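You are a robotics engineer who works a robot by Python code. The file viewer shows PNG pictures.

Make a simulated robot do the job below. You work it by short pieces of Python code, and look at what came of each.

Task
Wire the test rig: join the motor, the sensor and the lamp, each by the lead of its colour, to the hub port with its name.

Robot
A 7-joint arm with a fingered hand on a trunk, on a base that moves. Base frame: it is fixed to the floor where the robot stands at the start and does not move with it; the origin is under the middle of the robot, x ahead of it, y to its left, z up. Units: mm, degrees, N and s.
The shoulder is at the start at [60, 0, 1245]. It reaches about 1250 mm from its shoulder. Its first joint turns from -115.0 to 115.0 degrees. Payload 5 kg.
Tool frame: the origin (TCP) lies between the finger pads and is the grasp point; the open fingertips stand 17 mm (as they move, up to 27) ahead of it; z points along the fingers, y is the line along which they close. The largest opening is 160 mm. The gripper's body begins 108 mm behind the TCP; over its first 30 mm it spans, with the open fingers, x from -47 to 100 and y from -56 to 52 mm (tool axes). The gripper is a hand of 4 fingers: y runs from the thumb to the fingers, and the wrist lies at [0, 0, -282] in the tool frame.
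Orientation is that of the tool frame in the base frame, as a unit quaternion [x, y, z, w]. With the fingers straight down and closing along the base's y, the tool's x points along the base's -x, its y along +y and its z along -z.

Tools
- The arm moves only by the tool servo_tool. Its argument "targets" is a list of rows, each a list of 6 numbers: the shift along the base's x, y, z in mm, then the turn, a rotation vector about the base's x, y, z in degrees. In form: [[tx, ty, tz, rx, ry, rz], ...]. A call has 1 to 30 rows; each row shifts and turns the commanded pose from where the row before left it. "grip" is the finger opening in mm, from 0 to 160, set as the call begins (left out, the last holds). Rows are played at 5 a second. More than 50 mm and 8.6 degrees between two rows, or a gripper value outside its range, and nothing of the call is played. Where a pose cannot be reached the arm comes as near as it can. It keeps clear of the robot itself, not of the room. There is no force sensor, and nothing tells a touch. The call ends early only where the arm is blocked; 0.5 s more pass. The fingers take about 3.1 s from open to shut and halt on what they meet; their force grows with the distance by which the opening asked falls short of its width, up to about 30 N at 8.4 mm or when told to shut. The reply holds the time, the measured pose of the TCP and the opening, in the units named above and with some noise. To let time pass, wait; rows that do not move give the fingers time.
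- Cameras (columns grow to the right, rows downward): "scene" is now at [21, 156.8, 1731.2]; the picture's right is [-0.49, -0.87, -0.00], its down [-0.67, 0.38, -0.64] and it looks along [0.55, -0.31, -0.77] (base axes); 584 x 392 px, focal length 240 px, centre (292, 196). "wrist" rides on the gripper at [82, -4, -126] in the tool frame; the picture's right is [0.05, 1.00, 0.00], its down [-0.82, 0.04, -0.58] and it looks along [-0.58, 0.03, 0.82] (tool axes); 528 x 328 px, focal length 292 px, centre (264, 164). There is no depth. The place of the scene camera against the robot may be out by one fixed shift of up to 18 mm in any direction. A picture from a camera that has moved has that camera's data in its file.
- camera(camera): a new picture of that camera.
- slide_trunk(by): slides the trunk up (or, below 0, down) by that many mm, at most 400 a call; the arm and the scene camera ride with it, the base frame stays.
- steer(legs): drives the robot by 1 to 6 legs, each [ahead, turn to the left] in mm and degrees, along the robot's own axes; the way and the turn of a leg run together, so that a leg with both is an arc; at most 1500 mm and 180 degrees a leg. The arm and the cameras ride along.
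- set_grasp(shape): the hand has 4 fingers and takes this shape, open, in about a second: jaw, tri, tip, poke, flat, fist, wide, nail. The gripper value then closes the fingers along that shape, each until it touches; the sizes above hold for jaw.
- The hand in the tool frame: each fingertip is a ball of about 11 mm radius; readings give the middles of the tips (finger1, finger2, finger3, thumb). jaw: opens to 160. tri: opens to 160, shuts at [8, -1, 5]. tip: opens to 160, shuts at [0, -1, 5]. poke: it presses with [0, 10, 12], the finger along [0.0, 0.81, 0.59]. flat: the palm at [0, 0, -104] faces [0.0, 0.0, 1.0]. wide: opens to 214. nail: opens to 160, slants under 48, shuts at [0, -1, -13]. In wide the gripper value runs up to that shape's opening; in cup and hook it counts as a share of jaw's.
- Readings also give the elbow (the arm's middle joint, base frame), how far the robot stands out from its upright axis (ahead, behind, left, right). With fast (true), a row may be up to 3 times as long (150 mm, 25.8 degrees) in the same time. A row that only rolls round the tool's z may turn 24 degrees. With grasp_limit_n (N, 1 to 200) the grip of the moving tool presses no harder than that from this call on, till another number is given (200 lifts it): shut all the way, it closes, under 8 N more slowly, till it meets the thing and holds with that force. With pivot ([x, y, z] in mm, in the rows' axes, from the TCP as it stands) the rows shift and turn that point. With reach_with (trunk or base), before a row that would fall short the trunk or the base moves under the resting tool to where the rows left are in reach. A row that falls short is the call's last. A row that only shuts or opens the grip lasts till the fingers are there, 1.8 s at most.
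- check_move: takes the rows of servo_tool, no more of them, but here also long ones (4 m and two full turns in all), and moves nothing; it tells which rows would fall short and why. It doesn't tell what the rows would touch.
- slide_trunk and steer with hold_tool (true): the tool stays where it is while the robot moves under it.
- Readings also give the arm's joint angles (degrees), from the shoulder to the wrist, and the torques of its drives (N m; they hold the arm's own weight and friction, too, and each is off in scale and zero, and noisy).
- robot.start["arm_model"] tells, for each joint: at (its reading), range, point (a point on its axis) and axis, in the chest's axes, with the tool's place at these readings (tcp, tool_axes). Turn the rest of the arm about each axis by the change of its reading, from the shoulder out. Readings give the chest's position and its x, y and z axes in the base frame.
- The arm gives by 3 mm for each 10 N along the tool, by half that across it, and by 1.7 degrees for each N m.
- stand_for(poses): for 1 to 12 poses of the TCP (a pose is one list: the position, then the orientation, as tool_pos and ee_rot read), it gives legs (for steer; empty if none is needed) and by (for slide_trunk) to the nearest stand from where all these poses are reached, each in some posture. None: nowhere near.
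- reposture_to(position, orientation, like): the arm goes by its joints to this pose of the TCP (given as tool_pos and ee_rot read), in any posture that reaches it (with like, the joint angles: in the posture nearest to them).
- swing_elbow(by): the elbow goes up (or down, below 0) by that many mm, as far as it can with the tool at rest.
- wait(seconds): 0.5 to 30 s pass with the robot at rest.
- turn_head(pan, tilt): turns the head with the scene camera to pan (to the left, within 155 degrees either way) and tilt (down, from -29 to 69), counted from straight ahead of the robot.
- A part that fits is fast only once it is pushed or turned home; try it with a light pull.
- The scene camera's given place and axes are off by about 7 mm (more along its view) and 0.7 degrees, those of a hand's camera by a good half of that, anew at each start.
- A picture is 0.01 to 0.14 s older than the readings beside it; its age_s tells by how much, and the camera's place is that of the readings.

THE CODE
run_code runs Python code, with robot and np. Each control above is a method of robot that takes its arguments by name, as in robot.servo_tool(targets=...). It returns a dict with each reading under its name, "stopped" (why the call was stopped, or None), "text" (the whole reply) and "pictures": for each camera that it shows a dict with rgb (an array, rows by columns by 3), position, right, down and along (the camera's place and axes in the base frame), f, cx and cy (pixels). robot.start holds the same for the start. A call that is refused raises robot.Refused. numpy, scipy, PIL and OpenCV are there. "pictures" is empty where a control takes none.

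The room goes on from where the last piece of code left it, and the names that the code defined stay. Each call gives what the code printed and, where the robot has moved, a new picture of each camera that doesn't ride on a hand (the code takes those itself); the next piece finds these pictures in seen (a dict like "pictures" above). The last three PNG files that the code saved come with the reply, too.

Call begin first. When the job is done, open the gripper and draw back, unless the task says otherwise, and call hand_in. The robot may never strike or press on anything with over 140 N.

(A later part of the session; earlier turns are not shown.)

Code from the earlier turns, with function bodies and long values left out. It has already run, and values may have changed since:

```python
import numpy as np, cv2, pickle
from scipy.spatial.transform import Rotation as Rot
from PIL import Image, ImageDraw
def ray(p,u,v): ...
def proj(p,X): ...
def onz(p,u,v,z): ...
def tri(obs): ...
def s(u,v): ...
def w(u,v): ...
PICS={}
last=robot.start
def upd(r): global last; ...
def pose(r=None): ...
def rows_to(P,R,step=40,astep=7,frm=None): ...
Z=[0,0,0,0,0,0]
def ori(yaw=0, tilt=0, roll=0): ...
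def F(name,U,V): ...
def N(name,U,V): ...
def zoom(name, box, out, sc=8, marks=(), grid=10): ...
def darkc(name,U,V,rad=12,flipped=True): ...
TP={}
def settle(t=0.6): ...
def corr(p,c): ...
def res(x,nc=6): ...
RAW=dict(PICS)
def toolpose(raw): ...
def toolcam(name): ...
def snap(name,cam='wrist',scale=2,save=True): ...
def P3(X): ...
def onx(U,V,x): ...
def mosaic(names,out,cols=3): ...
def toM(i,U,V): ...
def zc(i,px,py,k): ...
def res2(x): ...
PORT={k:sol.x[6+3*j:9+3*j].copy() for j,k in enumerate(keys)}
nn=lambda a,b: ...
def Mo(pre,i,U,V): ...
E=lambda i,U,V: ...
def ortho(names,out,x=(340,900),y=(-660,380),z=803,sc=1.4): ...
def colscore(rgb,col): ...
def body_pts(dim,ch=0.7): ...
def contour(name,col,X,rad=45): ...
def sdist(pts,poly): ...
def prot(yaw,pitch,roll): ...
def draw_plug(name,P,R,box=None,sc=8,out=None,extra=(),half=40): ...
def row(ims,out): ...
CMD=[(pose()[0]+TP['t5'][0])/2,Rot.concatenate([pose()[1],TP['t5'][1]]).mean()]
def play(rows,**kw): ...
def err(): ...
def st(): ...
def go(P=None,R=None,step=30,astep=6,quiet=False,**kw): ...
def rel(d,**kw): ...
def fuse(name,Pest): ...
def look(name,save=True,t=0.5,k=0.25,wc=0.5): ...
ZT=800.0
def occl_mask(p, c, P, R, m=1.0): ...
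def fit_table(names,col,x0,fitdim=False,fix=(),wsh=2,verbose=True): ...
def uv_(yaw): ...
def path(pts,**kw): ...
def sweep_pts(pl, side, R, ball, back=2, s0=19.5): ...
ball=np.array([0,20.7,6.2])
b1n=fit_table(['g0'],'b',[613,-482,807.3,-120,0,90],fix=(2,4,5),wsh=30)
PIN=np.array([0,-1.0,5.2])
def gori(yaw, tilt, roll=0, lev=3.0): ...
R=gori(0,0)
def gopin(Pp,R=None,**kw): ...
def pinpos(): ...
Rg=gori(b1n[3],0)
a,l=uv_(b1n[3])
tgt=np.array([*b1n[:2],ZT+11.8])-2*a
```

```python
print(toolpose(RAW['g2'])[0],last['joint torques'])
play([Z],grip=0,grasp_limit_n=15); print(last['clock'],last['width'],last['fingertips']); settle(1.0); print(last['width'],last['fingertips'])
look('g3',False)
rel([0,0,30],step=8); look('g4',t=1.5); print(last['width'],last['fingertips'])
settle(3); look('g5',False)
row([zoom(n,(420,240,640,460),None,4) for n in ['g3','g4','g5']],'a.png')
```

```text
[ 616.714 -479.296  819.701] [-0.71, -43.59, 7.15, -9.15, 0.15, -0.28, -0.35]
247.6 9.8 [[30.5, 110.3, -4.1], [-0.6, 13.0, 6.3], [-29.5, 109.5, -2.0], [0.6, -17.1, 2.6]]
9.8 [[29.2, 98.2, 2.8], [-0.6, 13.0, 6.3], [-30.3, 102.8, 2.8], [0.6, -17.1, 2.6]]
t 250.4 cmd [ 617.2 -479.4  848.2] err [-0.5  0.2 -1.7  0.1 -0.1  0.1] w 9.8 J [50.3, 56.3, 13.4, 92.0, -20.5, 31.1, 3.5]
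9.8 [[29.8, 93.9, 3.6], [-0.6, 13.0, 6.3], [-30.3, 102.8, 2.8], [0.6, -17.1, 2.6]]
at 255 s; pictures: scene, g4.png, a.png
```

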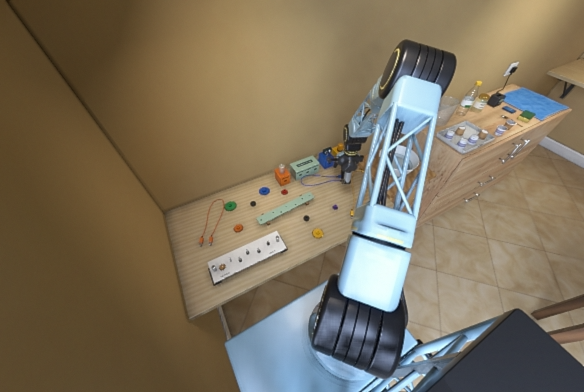

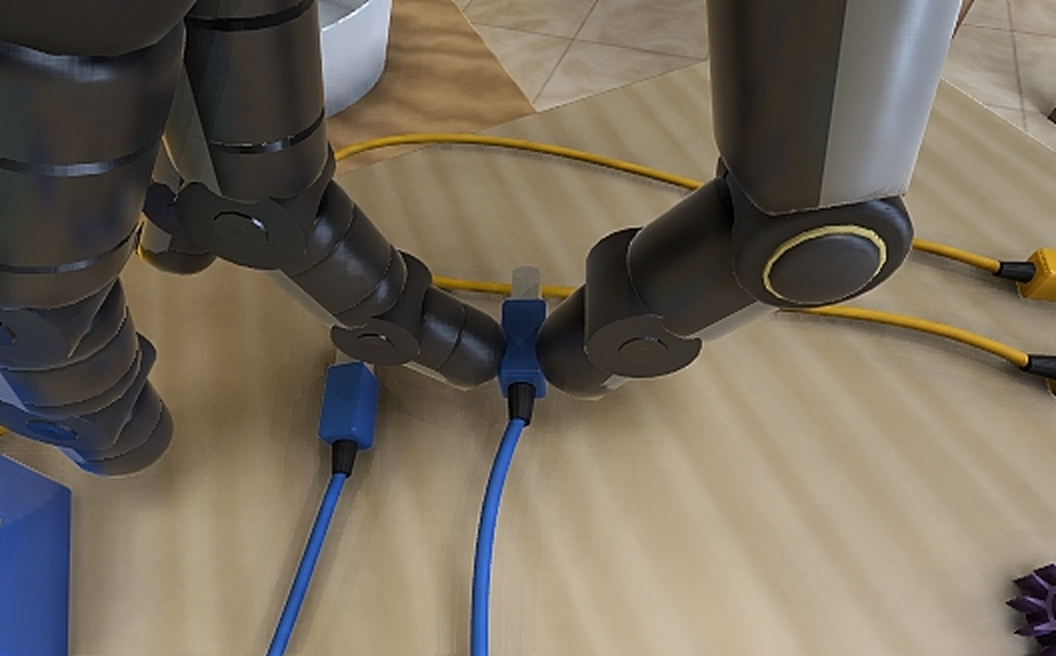

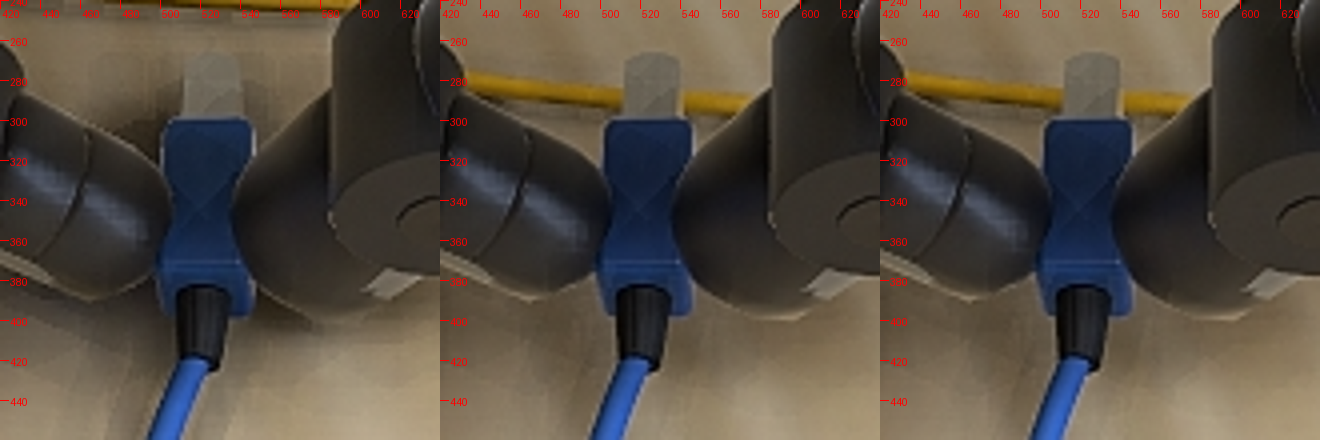

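```python
def gopin(Pp,R=None,step=30,astep=6,quiet=False,**kw):
    # move so that the pinch point goes straight while the hand turns about it
    R=CMD[1] if R is None else R; p0=pinpos(); Pp=p0 if Pp is None else np.array(Pp,float); R0=CMD[1]
    rv=(R*R0.inv()).as_rotvec(degrees=True); n=int(max(1,np.ceil(np.linalg.norm(Pp-p0)/step),np.ceil(np.linalg.norm(rv)/astep)))
    rows=[];cur=CMD[0].copy()
    for i in range(1,n+1):
        Ri=Rot.from_rotvec(rv*i/n,degrees=True)*R0; q=p0+(Pp-p0)*i/n-Ri.apply(PIN); rows.append([*map(float,q-cur),*map(float,rv/n)]); cur=q
    r=play(rows,**kw)
    if not quiet: st()
    return r
def chk(Pp,R):
    rv=(R*CMD[1].inv()).as_rotvec(degrees=True); d=np.array(Pp)-R.apply(PIN)-CMD[0]
    print(robot.check_move(targets=[[*map(float,d),*map(float,rv)]])['text'])
p0=pinpos(); yaw=b1n[3]
chk([p0[0],p0[1],860],gori(yaw,0,55))
gopin([p0[0],p0[1],860],gori(yaw,0,55)); look('g6')
```

```text
every row is in reach
fingertips at the last pose, as now bent (base frame): [[673.0, -477.0, 941.0], [623.0, -483.0, 871.0], [647.0, -531.0, 950.0], [607.0, -474.0, 847.0]]
t 257.7 cmd [ 613.1 -477.3  863.6] err [-1.4 -0.3  0.8  0.1 -0.1 -0.3] w 9.8 J [45.8, 58.0, -0.7, 120.9, -17.5, -57.3, 1.2]
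at 258 s; pictures: scene, g6.png
```

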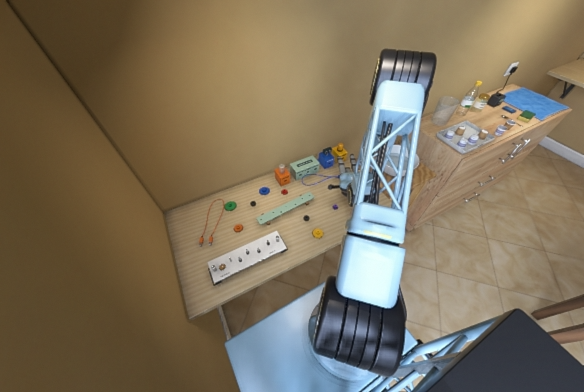

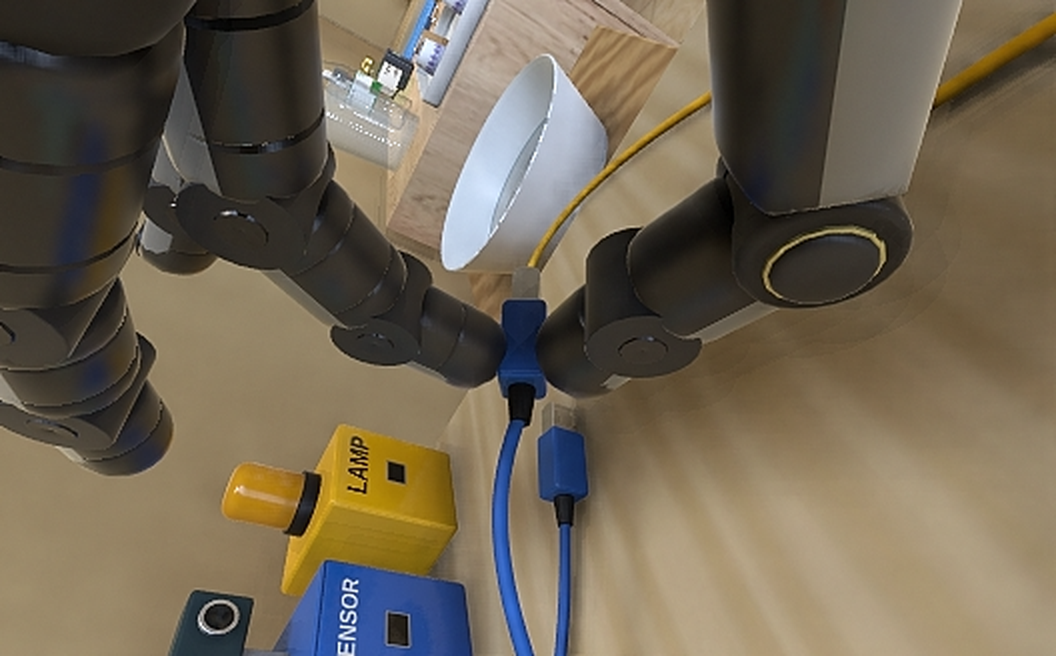

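```python
gopin([p0[0],p0[1],870],gori(yaw,0,0))
gopin([650,-460,950],gori(-110,0,0),step=12); look('l0',False)
gopin([660,-450,1050],gori(-100,-10,0),step=12); look('l1',False)
upd(robot.turn_head(pan=-42,tilt=44)); snap('sc','scene',save=False)
mosaic(['l0','l1'],'a.png',2)
def sczoom(out,P,half=70,sc=6,name='sc'):
    p=snap(name,'scene',save=False); u,v=proj(p,P); im=Image.fromarray(p['rgb']).crop((int(u-half),int(v-half),int(u+half),int(v+half))).resize((2*half*sc,2*half*sc),Image.LANCZOS); im.save(out)
sczoom('b.png',[660,-450,920])
```

```text
t 260.8 cmd [ 617.1 -479.6  875.2] err [-0.6  0.3 -1.  -0.  -0.3  0. ] w 9.7 J [52.4, 54.1, 16.4, 93.0, -23.3, 33.1, 5.6]
t 262.9 cmd [ 650.7 -460.2  955.2] err [ 0.1 -0.5 -0.3 -0.2 -0.  -0.2] w 9.7 J [52.3, 49.0, 20.6, 91.3, -22.7, 40.7, -1.4]
t 265.7 cmd [ 660.6 -451.  1055.2] err [-0.2 -1.5 -1.7 -0.2 -0.2  0.2] w 9.7 J [61.1, 47.0, 32.1, 85.2, -15.4, 55.3, -18.4]
at 267 s; pictures: scene, a.png, b.png
```

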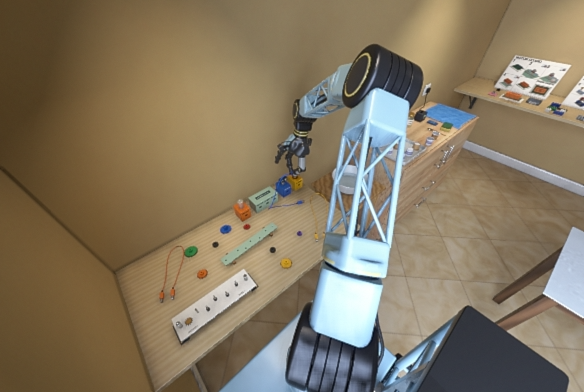

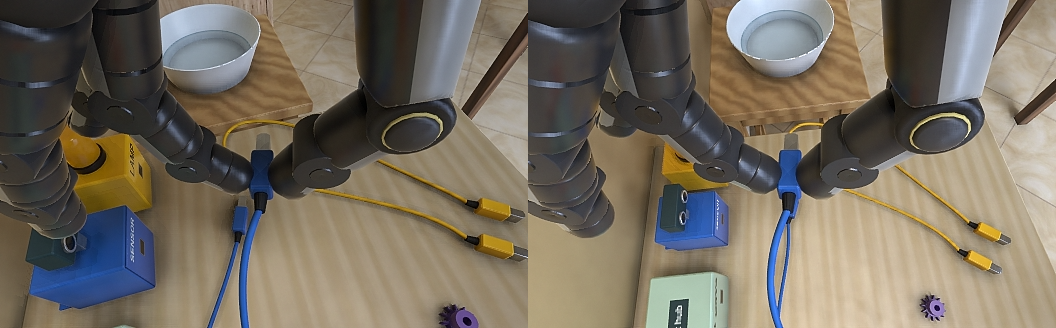

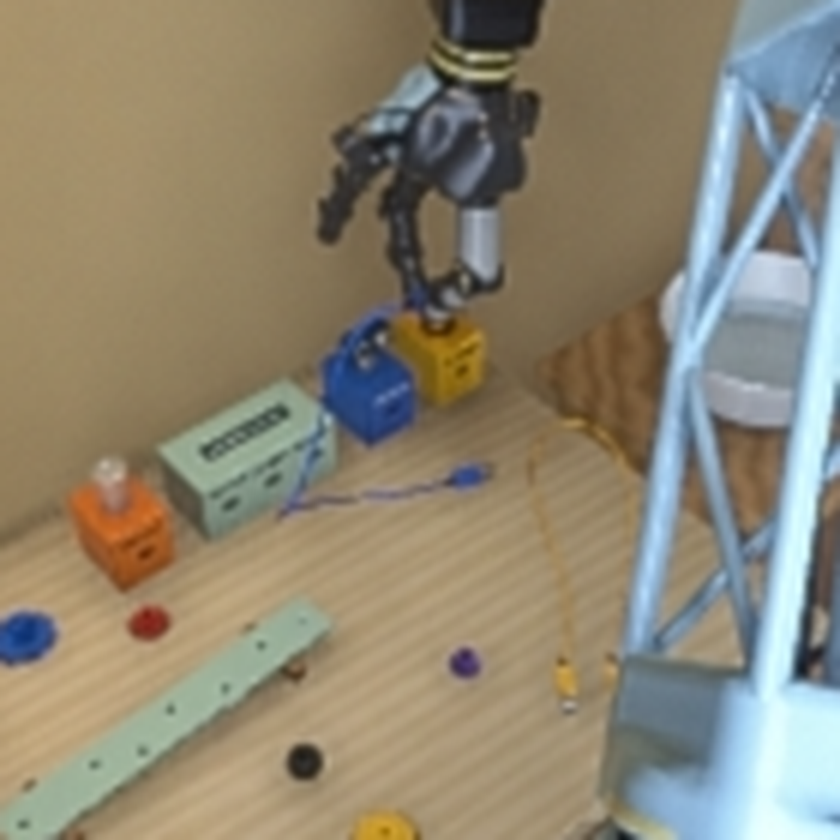

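```python
gopin([660,-480,1130],gori(-100,-10,0),step=10); look('l2',False)
gopin([660,-490,1200],gori(-100,-15,0),step=10); look('l3',False)
mosaic(['l2','l3'],'a.png',2); sczoom('b.png',[660,-450,1000])
```

```text
t 269.5 cmd [ 660.6 -481.  1135.2] err [-0.5  0.3  0.5 -0.2 -0.3 -0.1] w 9.7 J [62.7, 44.4, 33.8, 78.8, -14.1, 64.4, -20.2]
t 272.0 cmd [ 660.5 -491.5 1205.1] err [ 1.2 -0.3 -0.6 -0.2 -0.1  0.1] w 9.7 J [64.7, 44.6, 36.7, 70.7, -10.4, 75.0, -22.4]
at 273 s; pictures: scene, a.png, b.png
```

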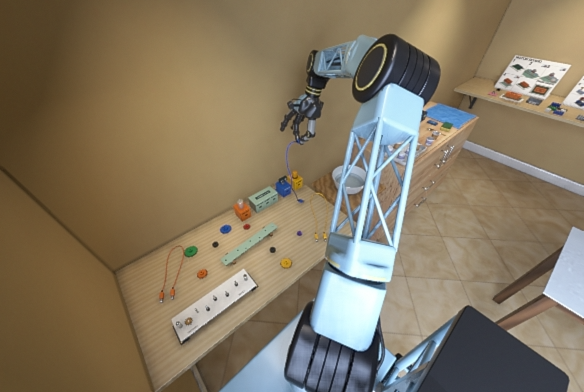

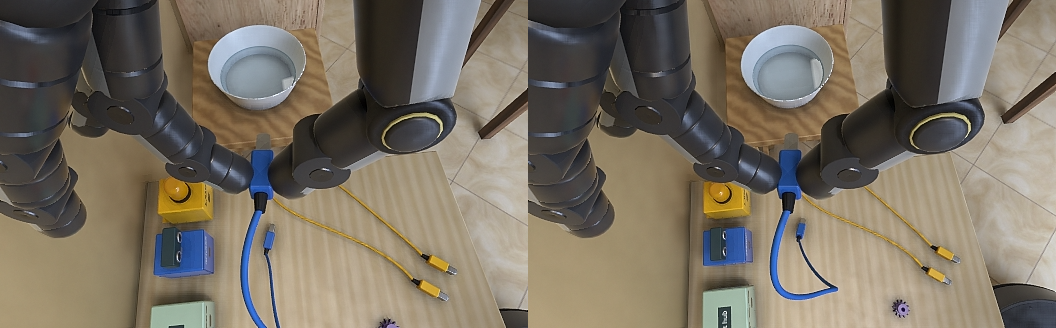

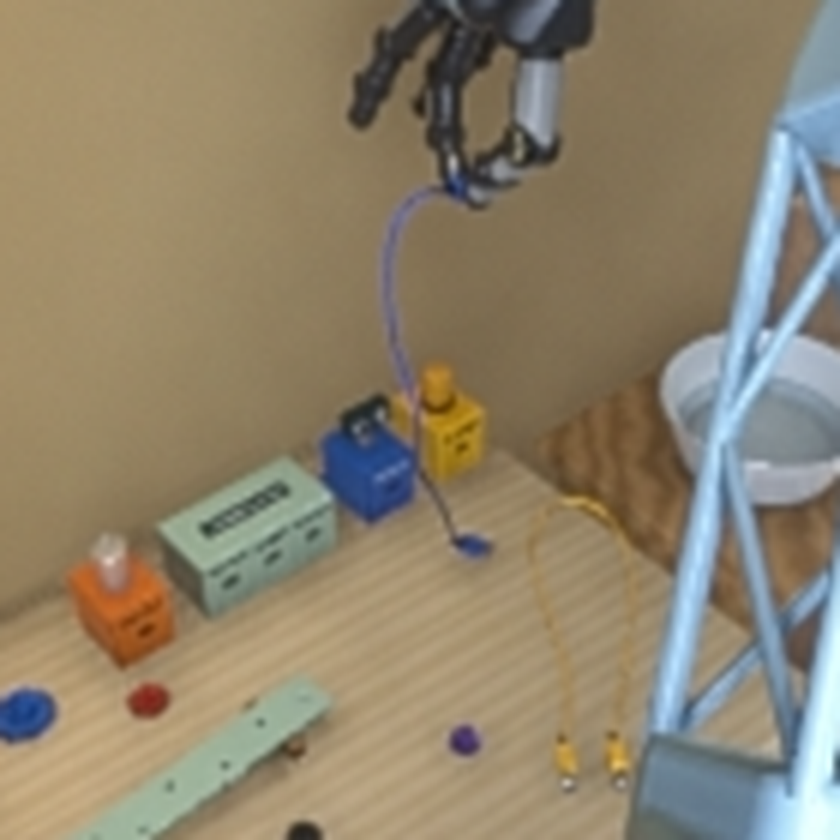

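```python
gopin([660,-490,1250],gori(-100,-15,0),step=8); look('l4',False,t=2)
row([zoom(n,(440,360,680,620),None,6) for n in ['l3','l4']],'a.png'); sczoom('b.png',[660,-450,1000])
```

```text
t 274.3 cmd [ 660.5 -491.5 1255.1] err [-0.1  0.1 -0.4 -0.2 -0.1  0.1] w 9.7 J [64.0, 42.8, 36.8, 66.9, -9.3, 80.1, -22.3]
at 277 s; pictures: scene, a.png, b.png
```

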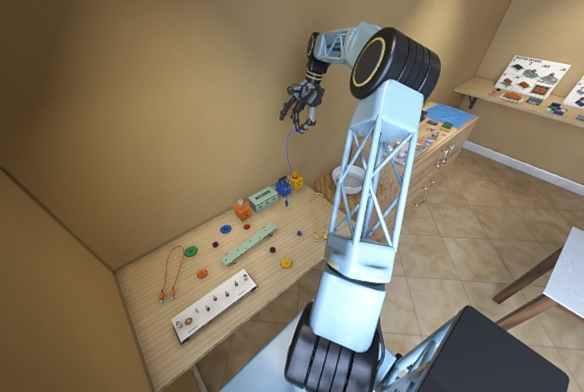

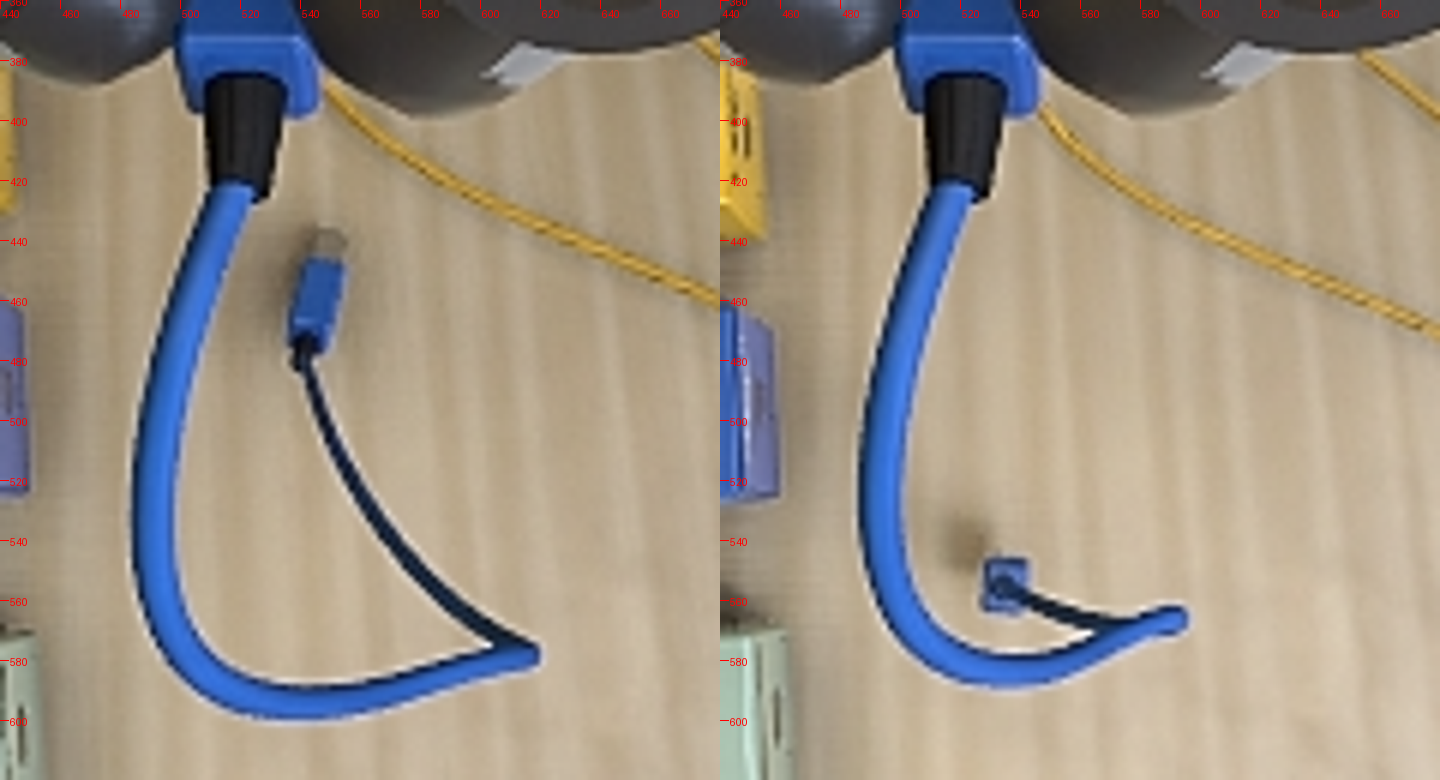

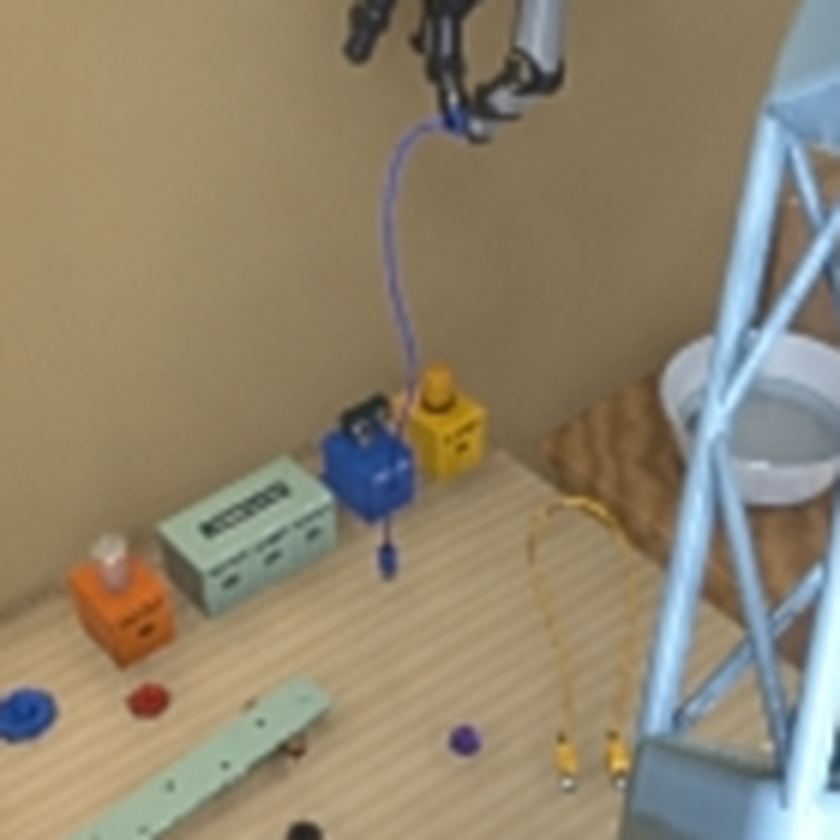

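```python
def SZ(P,px,py,half=70,sc=6,name='sc'):
    p=PICS[name]; u,v=proj(p,P); return (p,int(u-half)+px/sc,int(v-half)+py/sc)
# correct the scene camera with known points
print(proj(PICS['sc'],PORT['dM']),SZ([660,-450,1000],147,629)[1:],proj(PICS['sc'],PORT['hL']),SZ([660,-450,1000],273,557)[1:])
Bh,e=tri([SZ([660,-450,1000],388,558),F('l4',535,555)]); print(Bh,e,Bh-pinpos())
```

```text
[246.558 215.12 ] (246.5, 214.83333333333331) [267.539 203.243] (267.5, 202.83333333333331)
[ 686.505 -433.072  840.644] [0.3, 0.9] [  26.647   56.911 -409.283]
at 277 s; pictures: none, as the robot has not moved
```

```python
gopin([690,-527,1250],step=6,quiet=True); settle(1.5)
gopin([686,-527,1232],step=5,quiet=True)
gopin([640,-520,1205],step=7,quiet=True)
gopin([600,-514,1150],step=8); look('l5',False)
gopin([580,-514,1060],step=10); look('l6',False)
row([zoom(n,(300,300,680,656),None,4) for n in ['l5','l6']],'a.png'); sczoom('b.png',[660,-450,900])
```

```text
t 286.0 cmd [ 600.5 -515.5 1155.1] err [ 0.3 -1.2 -1.9  0.  -0.1 -0. ] w 9.7 J [70.1, 43.8, 35.6, 78.7, -10.1, 69.1, -27.2]
t 289.1 cmd [ 580.5 -515.5 1065.1] err [ 0.7  0.6  0.   0.1 -0.  -0.1] w 9.7 J [71.4, 47.6, 34.3, 84.6, -12.2, 60.3, -28.2]
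at 290 s; pictures: scene, a.png, b.png
```

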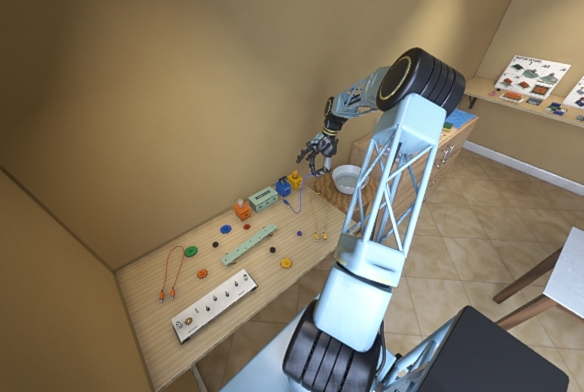

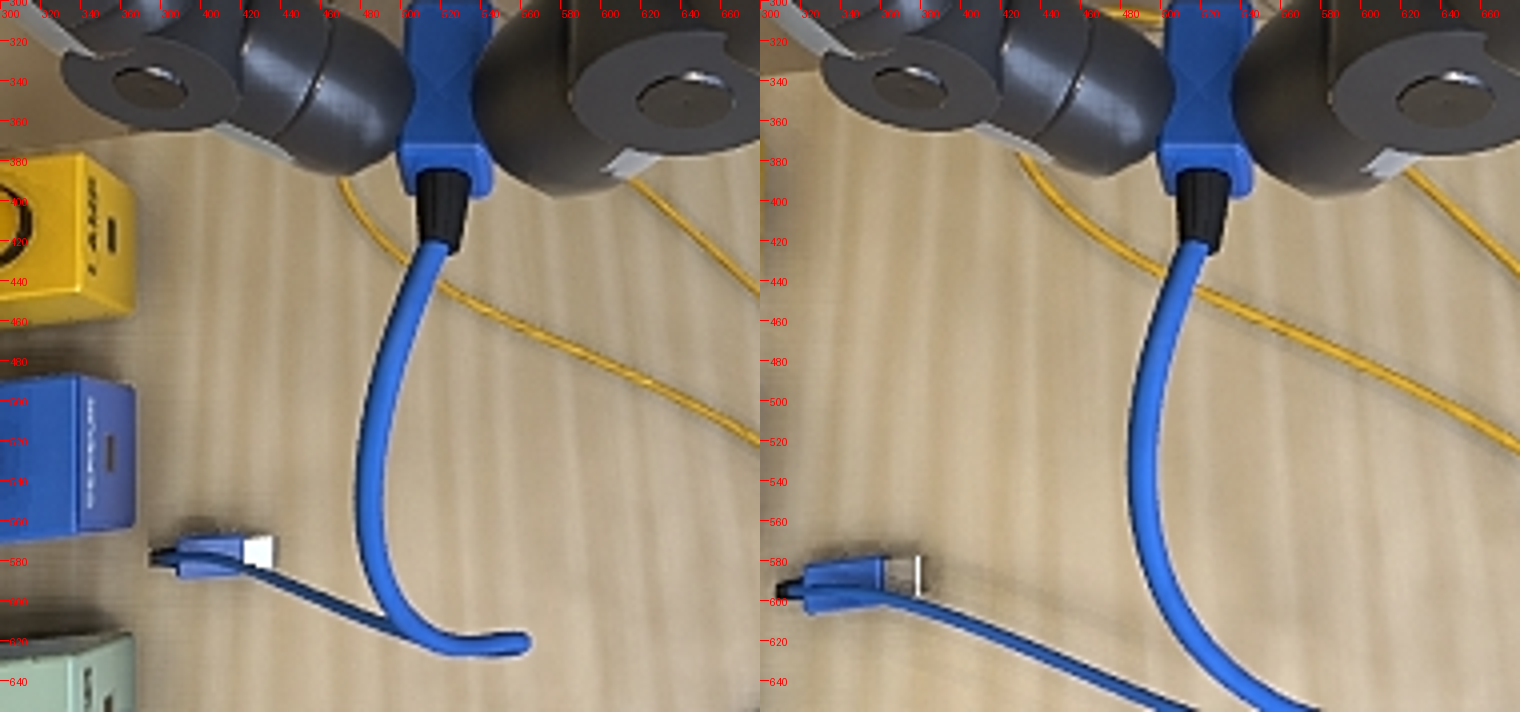

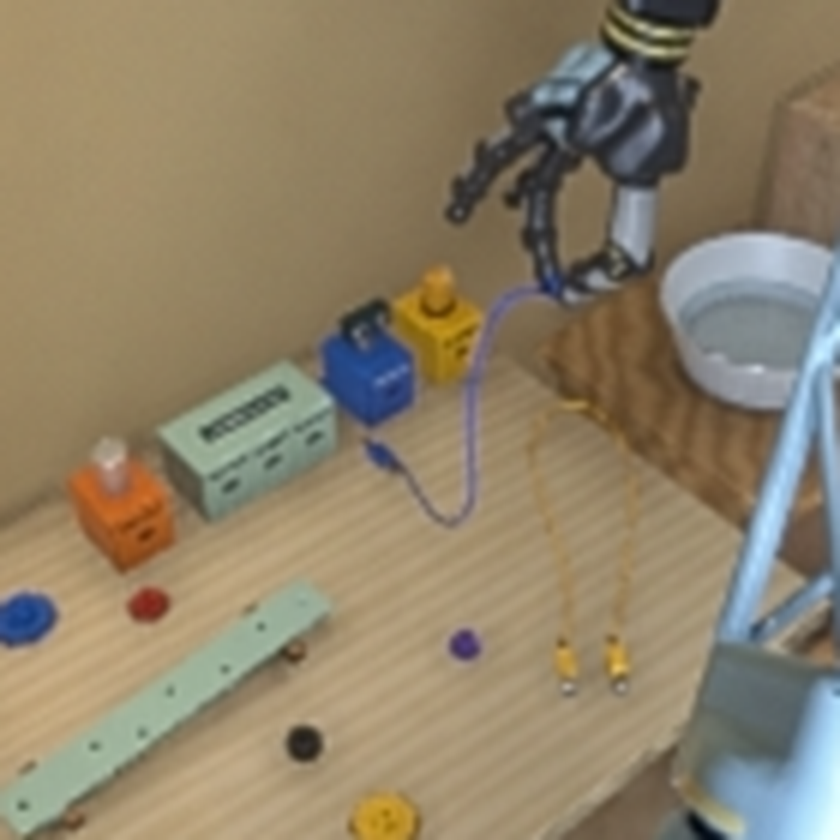

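```python
print(onz(*F('l6',342,592),806))
gopin([545,-514,1150],gori(-100,-15,0),step=12); look('l7',False)
gopin([505,-514,1155],step=8); look('l8',False)
row([zoom(n,(100,400,600,656),None,3) for n in ['l7','l8']],'a.png'); sczoom('b.png',[620,-450,900])
```

```text
[ 723.352 -452.452  806.   ]
t 291.8 cmd [ 545.5 -515.5 1155.1] err [-0.1  0.4 -0.2  0.1  0.2 -0. ] w 9.7 J [75.6, 40.5, 36.8, 85.3, -9.6, 67.2, -29.9]
t 294.0 cmd [ 505.5 -515.5 1160.1] err [ 0.1  0.6 -1.1  0.2  0.1 -0. ] w 9.7 J [79.3, 37.7, 36.9, 89.5, -8.5, 66.2, -32.8]
at 295 s; pictures: scene, a.png, b.png
```

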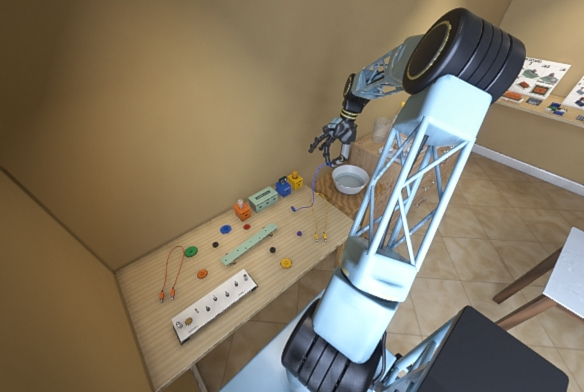

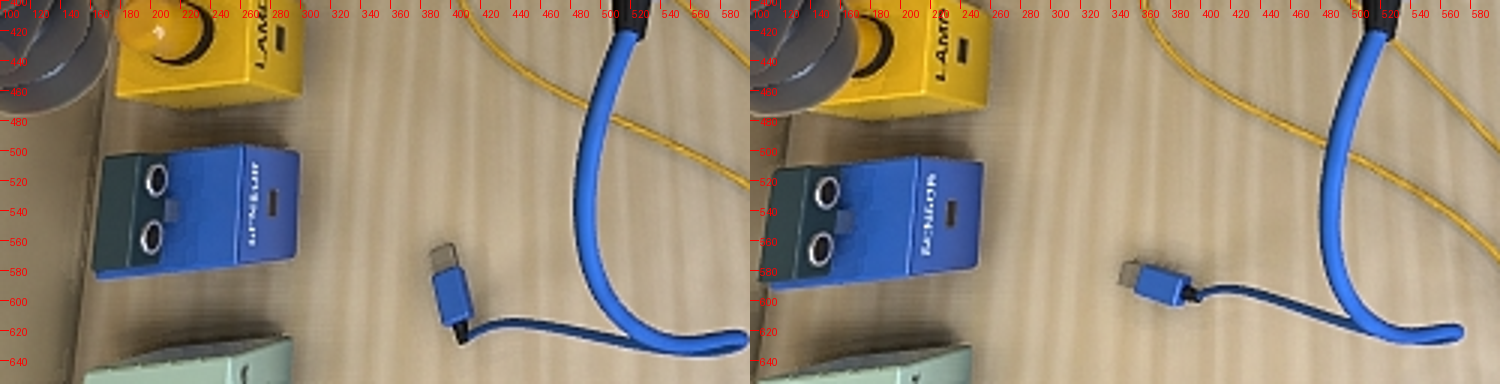

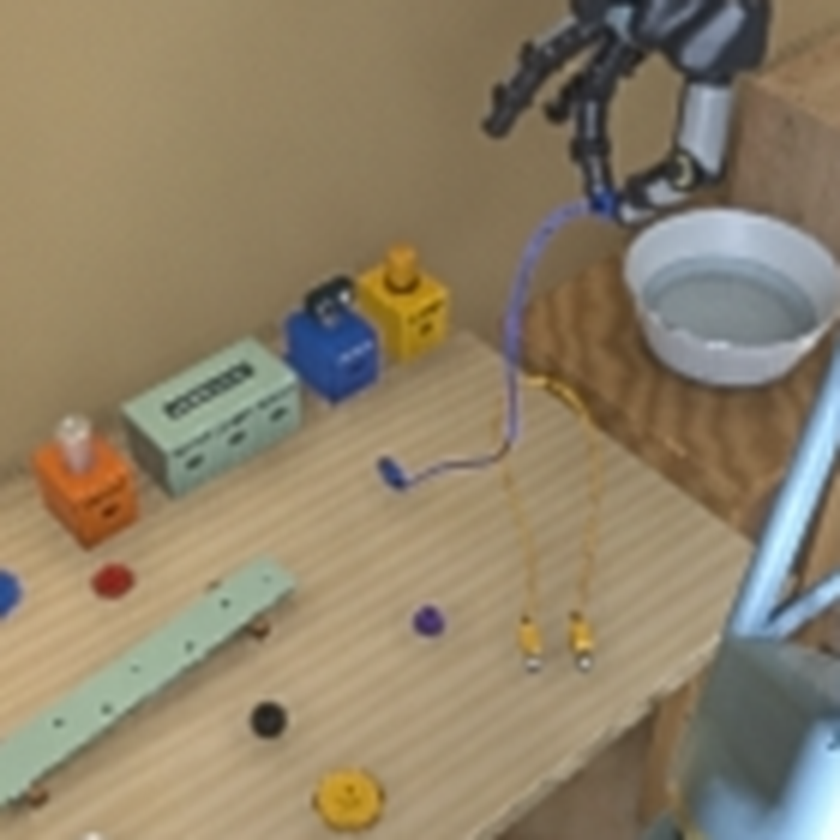

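```python
gopin([505,-520,1020],gori(-90,-10,0),step=14,quiet=True)
gopin([540,-550,900],gori(-55,0,0),step=14); look('l9',False)
gopin([595,-568,840],gori(-35,0,0),step=12); look('l10',False)
mosaic(['l9','l10'],'a.png',2); sczoom('b.png',[600,-470,830])
```

```text
t 299.7 cmd [ 540.6 -549.6  905.2] err [ 0.5 -0.2 -1.4  0.  -0.4  0.1] w 9.7 J [72.6, 56.4, 33.5, 91.9, -37.2, 42.5, -58.6]
t 301.9 cmd [ 595.4 -567.4  845.2] err [ 0.3 -1.9 -0.3 -0.1 -0.2 -0.1] w 9.7 J [69.1, 66.6, 35.6, 80.0, -41.9, 47.2, -76.4]
at 302 s; pictures: scene, a.png, b.png
```

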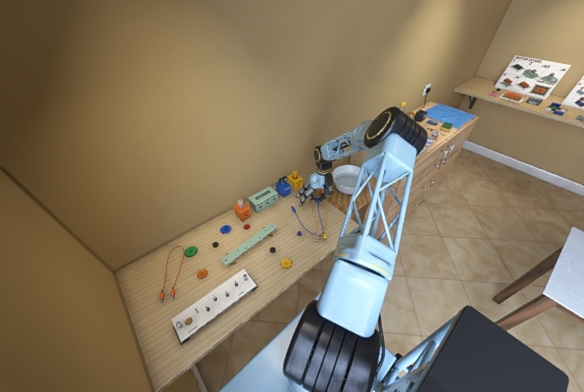

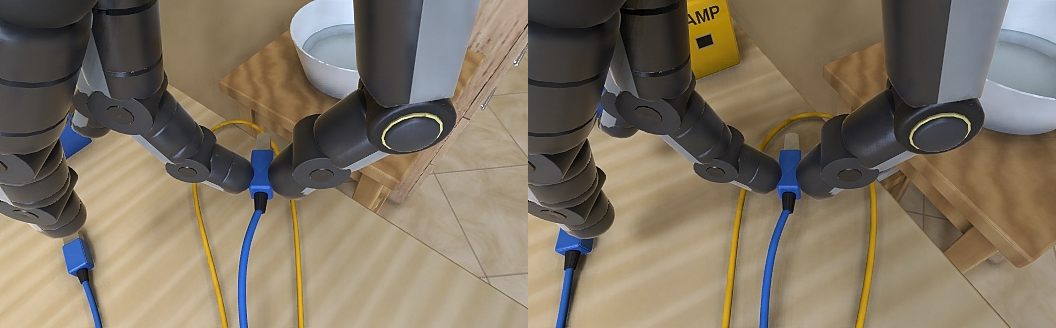

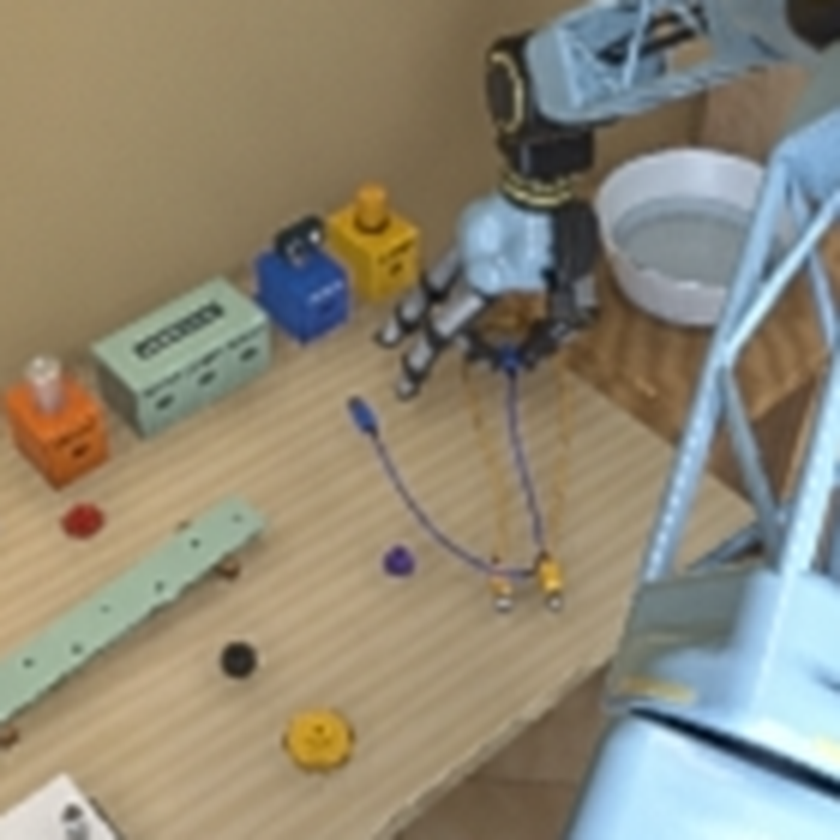

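```python
gopin([600,-570,817],None,step=8)
play([Z],grip=30,grasp_limit_n=200); settle(1.0)
rel([0,0,50],step=12,quiet=True)
gopin([630,-445,865],gori(-10,5,0,lev=0),step=20); look('p0')
print(onz(*F('l8',373,590),806))
```

```text
t 303.5 cmd [ 600.4 -569.4  822.2] err [ 0.1  0.   1.2 -0.2 -0.2 -0.2] w 9.7 J [68.2, 68.7, 34.7, 78.3, -42.2, 46.4, -76.5]
t 309.3 cmd [ 629.7 -443.9  870.2] err [-1.3 -0.4  1.   0.1 -0.1  0.2] w 30.4 J [65.0, 59.4, 37.5, 96.0, -51.4, 38.0, -81.5]
[ 654.613 -447.443  806.   ]
at 310 s; pictures: scene, p0.png
```

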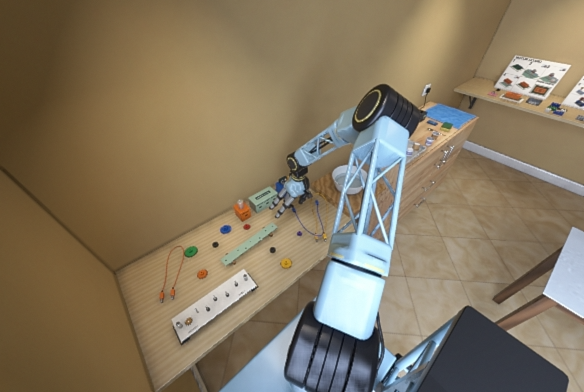

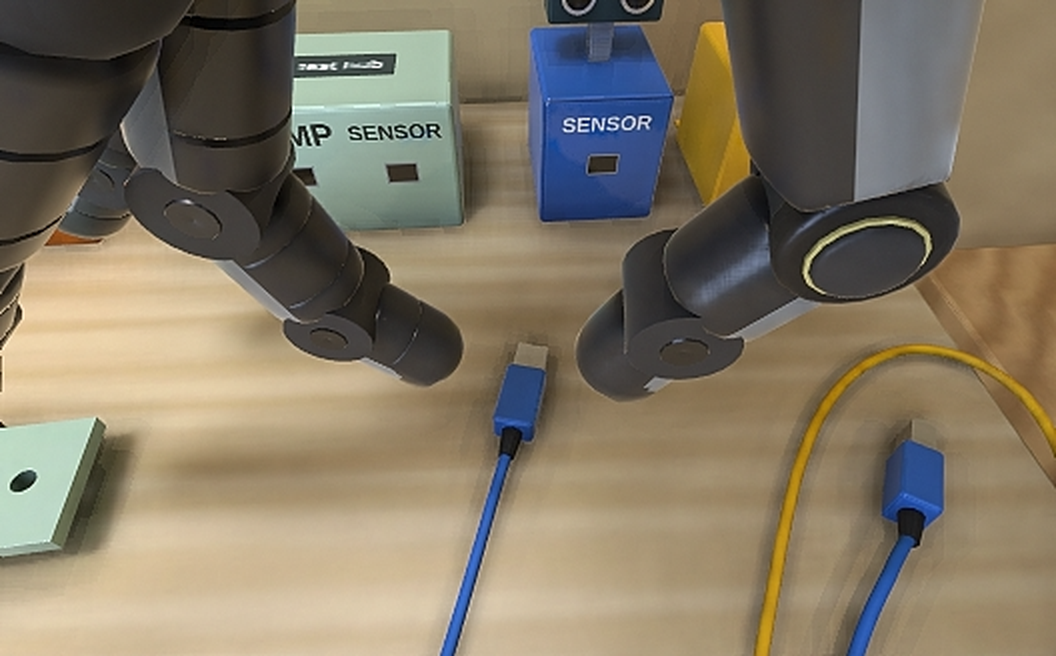

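```python
YB=-1.87; FA,FL=uv_(YB)
def boxd(P,c,yaw,h):
    a,l=uv_(yaw); d=np.array(P)-c; q=np.abs([d@a,d@l,d[2]])-h
    return np.linalg.norm(np.maximum(q,0))+min(q.max(),0)
OBST={'motor':(PORT['dM']+37*FA,YB,[37,27.5,33]),'hub':(PORT['hL']+37*FA,YB,[37,69,33]),'sensor':(PORT['dS']+37*FA,YB,[37,27.5,33]),'lamp':(PORT['dL']+37*FA,YB,[37,27.5,33]),
'mcyl':(np.array([801,-231,890]),0,[14,14,27]),'shead':(np.array([790,-496,890]),0,[8,26,20]),'bulb':(np.array([790,-581,886]),0,[16,16,22]),
'bar':(np.array([626,-157,811]),2.2,[20,150,11]),'foot':(np.array([631,-261,806]),2.2,[35,6,6]),'red':(np.array([723,-201,808]),0,[19,19,8]),'purple':(np.array([518.5,-363.7,808]),0,[14,14,8]),
'bluegear':(np.array([785,-117,810]),0,[28,28,11]),'green':(np.array([779,64,808]),0,[30,30,8]),'orangegear':(np.array([641,77,808]),0,[22,22,8]),'blk1':(np.array([731,-35,808]),0,[15,15,8]),'blk2':(np.array([531,-212,808]),0,[15,15,8]),'ygear':(np.array([441,-213,808]),0,[27,27,8]),
'panel':(np.array([480,95,835]),-1.9,[50,170,35]),'wall':(np.array([985,-100,1000]),YB,[100,2000,1000]),'lwall':(np.array([600,455,1000]),YB,[2000,100,1000])}
def hand(w,sq):
    h={'f2':([0,w/2+10.5,6],11),'f2d':([0,40.4+(w-18)/2,-8],13),'f2p':([0,55+(w-18)*.4,-47],15),'th':([0,-w/2-12,4],12),'thi':([0,-34-(w-18)/2,-13.5],14),'thm':([0,-58-(w-18)*.4,-48],18),'cam':([82,-4,-126],28),'palm':([0,0,-130],60)}
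    for nm,x in(('f1',30),('f3',-30)):
        for k,(y,z,r_) in enumerate([(94,4,11),(88,-20,13),(73,-59,15)] if sq else [(124,-13,11),(108,-33,13),(85,-66,15)]): h[nm+'_%d'%k]=([x,y,z],r_)
    return h
def clear(Pp,R,w=15,sq=False,n=3,extra={}):
    T=np.array(Pp)-R.apply(PIN); out=[]
    for k,(c,r_) in hand(w,sq).items():
        X=T+R.apply(c)
        for o,(cc,yw,hh) in {**OBST,**extra}.items(): out.append((round(boxd(X,cc,yw,np.array(hh))-r_,1),k,o))
        if k not in('f2','th'): out.append((round(X[2]-r_-ZT,1),k,'table'))
    return [(float(a),b,c) for a,b,c in sorted(out)[:n]]
B=fit_table(['p0'],'b',[652,-447,806,-22,0,0],fix=(2,4,5),wsh=30)
draw_plug('p0',B[:3],prot(*B[3:]),sc=7,half=40,out='a.png')
a,l=uv_(B[3]); Pp=np.array([*B[:2],ZT+11.5])-6*a
for th in (0,8,15):
  for de in (10,14):
    R=gori(B[3]+de,th,lev=0); Ri=gori(YB+de,th,lev=0)
    print(th,de,clear(Pp,R,20,False,2),clear(Pp,R,14,True,1),'| port',clear(PORT['hS']-19*FA+[0,0,5.5],Ri,14,True,2))
```

```text
b [ 648.7 -446.1  806.   -16.9   -0.     0. ] dim [26.  14.7 12. ] rms 0.38 shifts [-0.  0.]
0 10 [(1.3, 'f1_0', 'bar'), (11.7, 'f2d', 'table')] [(1.7, 'f1_0', 'table')] | port [(-7.6, 'f3_1', 'hub'), (-4.6, 'f3_0', 'hub')]
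0 14 [(2.1, 'f1_0', 'bar'), (11.7, 'f2d', 'table')] [(1.7, 'f1_0', 'table')] | port [(-1.1, 'f3_1', 'hub'), (-0.6, 'thi', 'hub')]
8 10 [(-1.1, 'f1_0', 'bar'), (11.6, 'f2d', 'table')] [(-2.5, 'f1_0', 'table')] | port [(-4.1, 'f3_0', 'hub'), (-3.6, 'f3_1', 'hub')]
8 14 [(-0.0, 'f1_0', 'bar'), (11.6, 'f2d', 'table')] [(-2.5, 'f1_0', 'table')] | port [(1.9, 'thi', 'hub'), (2.7, 'f3_1', 'hub')]
15 10 [(-2.0, 'f1_0', 'bar'), (10.3, 'f1_0', 'table')] [(-6.1, 'f1_0', 'table')] | port [(-3.3, 'f3_0', 'hub'), (0.8, 'f3_1', 'hub')]
15 14 [(-0.7, 'f1_0', 'bar'), (10.3, 'f1_0', 'table')] [(-6.1, 'f1_0', 'table')] | port [(3.4, 'th', 'hub'), (3.6, 'f3_0', 'hub')]
at 310 s; pictures: a.png
```

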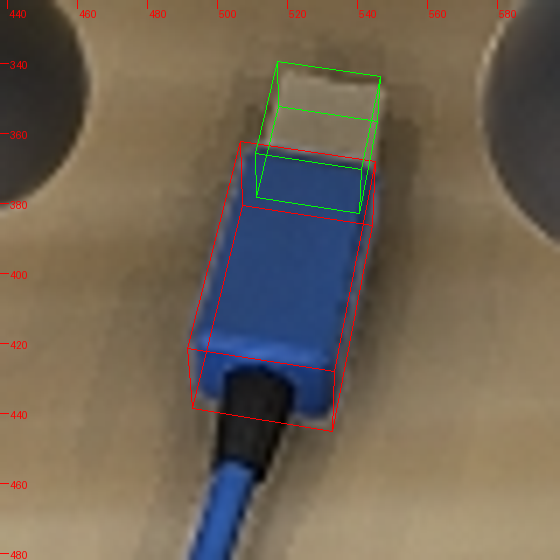

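```python
Rg=gori(B[3],0,lev=0); a,l=uv_(B[3]); Pp=np.array([*B[:2],ZT+12])-4*a
print(clear(Pp,Rg,20))
gopin(Pp+[0,0,18],Rg,grip=21,step=12); look('p1',False)
gopin(Pp,Rg,step=5); print(look('p2',False,k=0),last['joint torques'])
play([Z],grip=0,grasp_limit_n=12); print(last['width'],last['fingertips'])
rel([0,0,25],step=8); look('p3',False,t=1.5); print(last['width'],last['fingertips'])
row([zoom(n,(420,240,640,460),None,4) for n in ['p1','p2','p3']],'a.png')
```

```text
[(2.3, 'f1_0', 'bar'), (12.2, 'f2d', 'table'), (16.7, 'thi', 'table')]
t 311.1 cmd [ 645.2 -444.   835.2] err [ 0.   0.2 -0.2 -0.  -0.  -0. ] w 21.5 J [60.5, 64.1, 35.4, 89.0, -49.2, 43.5, -76.3]
t 312.6 cmd [ 645.2 -444.   817.2] err [ 1.  -1.   0.9 -0.1 -0.1 -0. ] w 21.8 J [60.0, 65.3, 34.5, 88.5, -49.7, 42.4, -76.1]
[ 0.717 -0.446  0.973 -0.176 -0.041 -0.119] [-0.38, -47.21, 13.08, -7.06, 0.25, 0.23, -0.33]
13.2 [[29.2, 114.0, -6.4], [0.1, 14.9, 4.6], [-29.5, 113.2, -6.2], [-0.3, -17.6, 4.3]]
t 315.6 cmd [ 645.2 -444.   842.2] err [ 0.8 -0.6 -0.6  0.1 -0.1 -0. ] w 13.0 J [60.5, 63.4, 35.3, 89.3, -48.5, 43.6, -76.7]
13.0 [[29.9, 94.5, 5.5], [0.1, 14.9, 4.6], [-30.5, 94.2, 4.8], [-0.3, -17.6, 4.3]]
at 317 s; pictures: scene, a.png
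```

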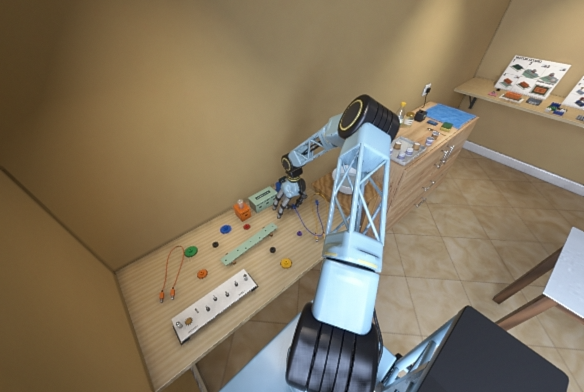

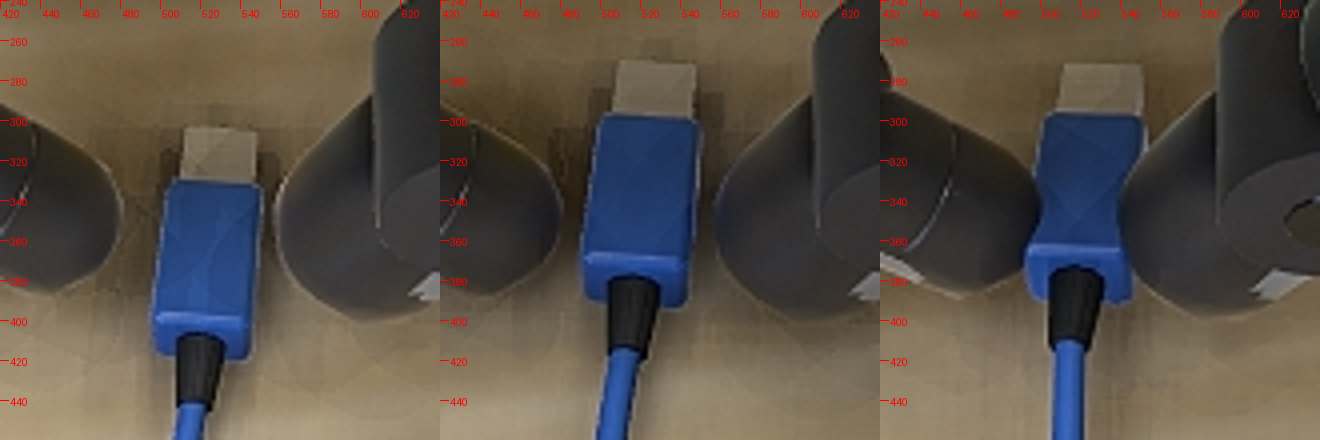

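```python
gopin([620,-470,950],gori(-10,0,lev=0),step=14,quiet=True)
gopin([630,-510,1100],gori(-5,-10,lev=0),step=14); look('m0',False)
gopin([700,-530,1190],gori(0,-15,lev=0),step=10,quiet=True)
gopin([745,-530,1255],gori(0,-15,lev=0),step=8); look('m1',False,t=2.5)
row([zoom(n,(340,300,700,656),None,4) for n in ['m0','m1']],'a.png'); sczoom('b.png',[660,-500,980])
```

```text
t 322.2 cmd [ 631.  -509.1 1105.1] err [0.5 0.6 0.5 0.1 0.3 0.2] w 13.0 J [64.4, 52.6, 45.1, 74.4, -39.5, 78.0, -101.5]
t 328.0 cmd [ 746.3 -529.  1260. ] err [-4.   0.2 -4.5  0.1 -0.1 -0.2] w 13.0 J [38.2, 68.8, 36.3, 10.7, -42.9, 115.0, -124.3]
at 331 s; pictures: scene, a.png, b.png
```

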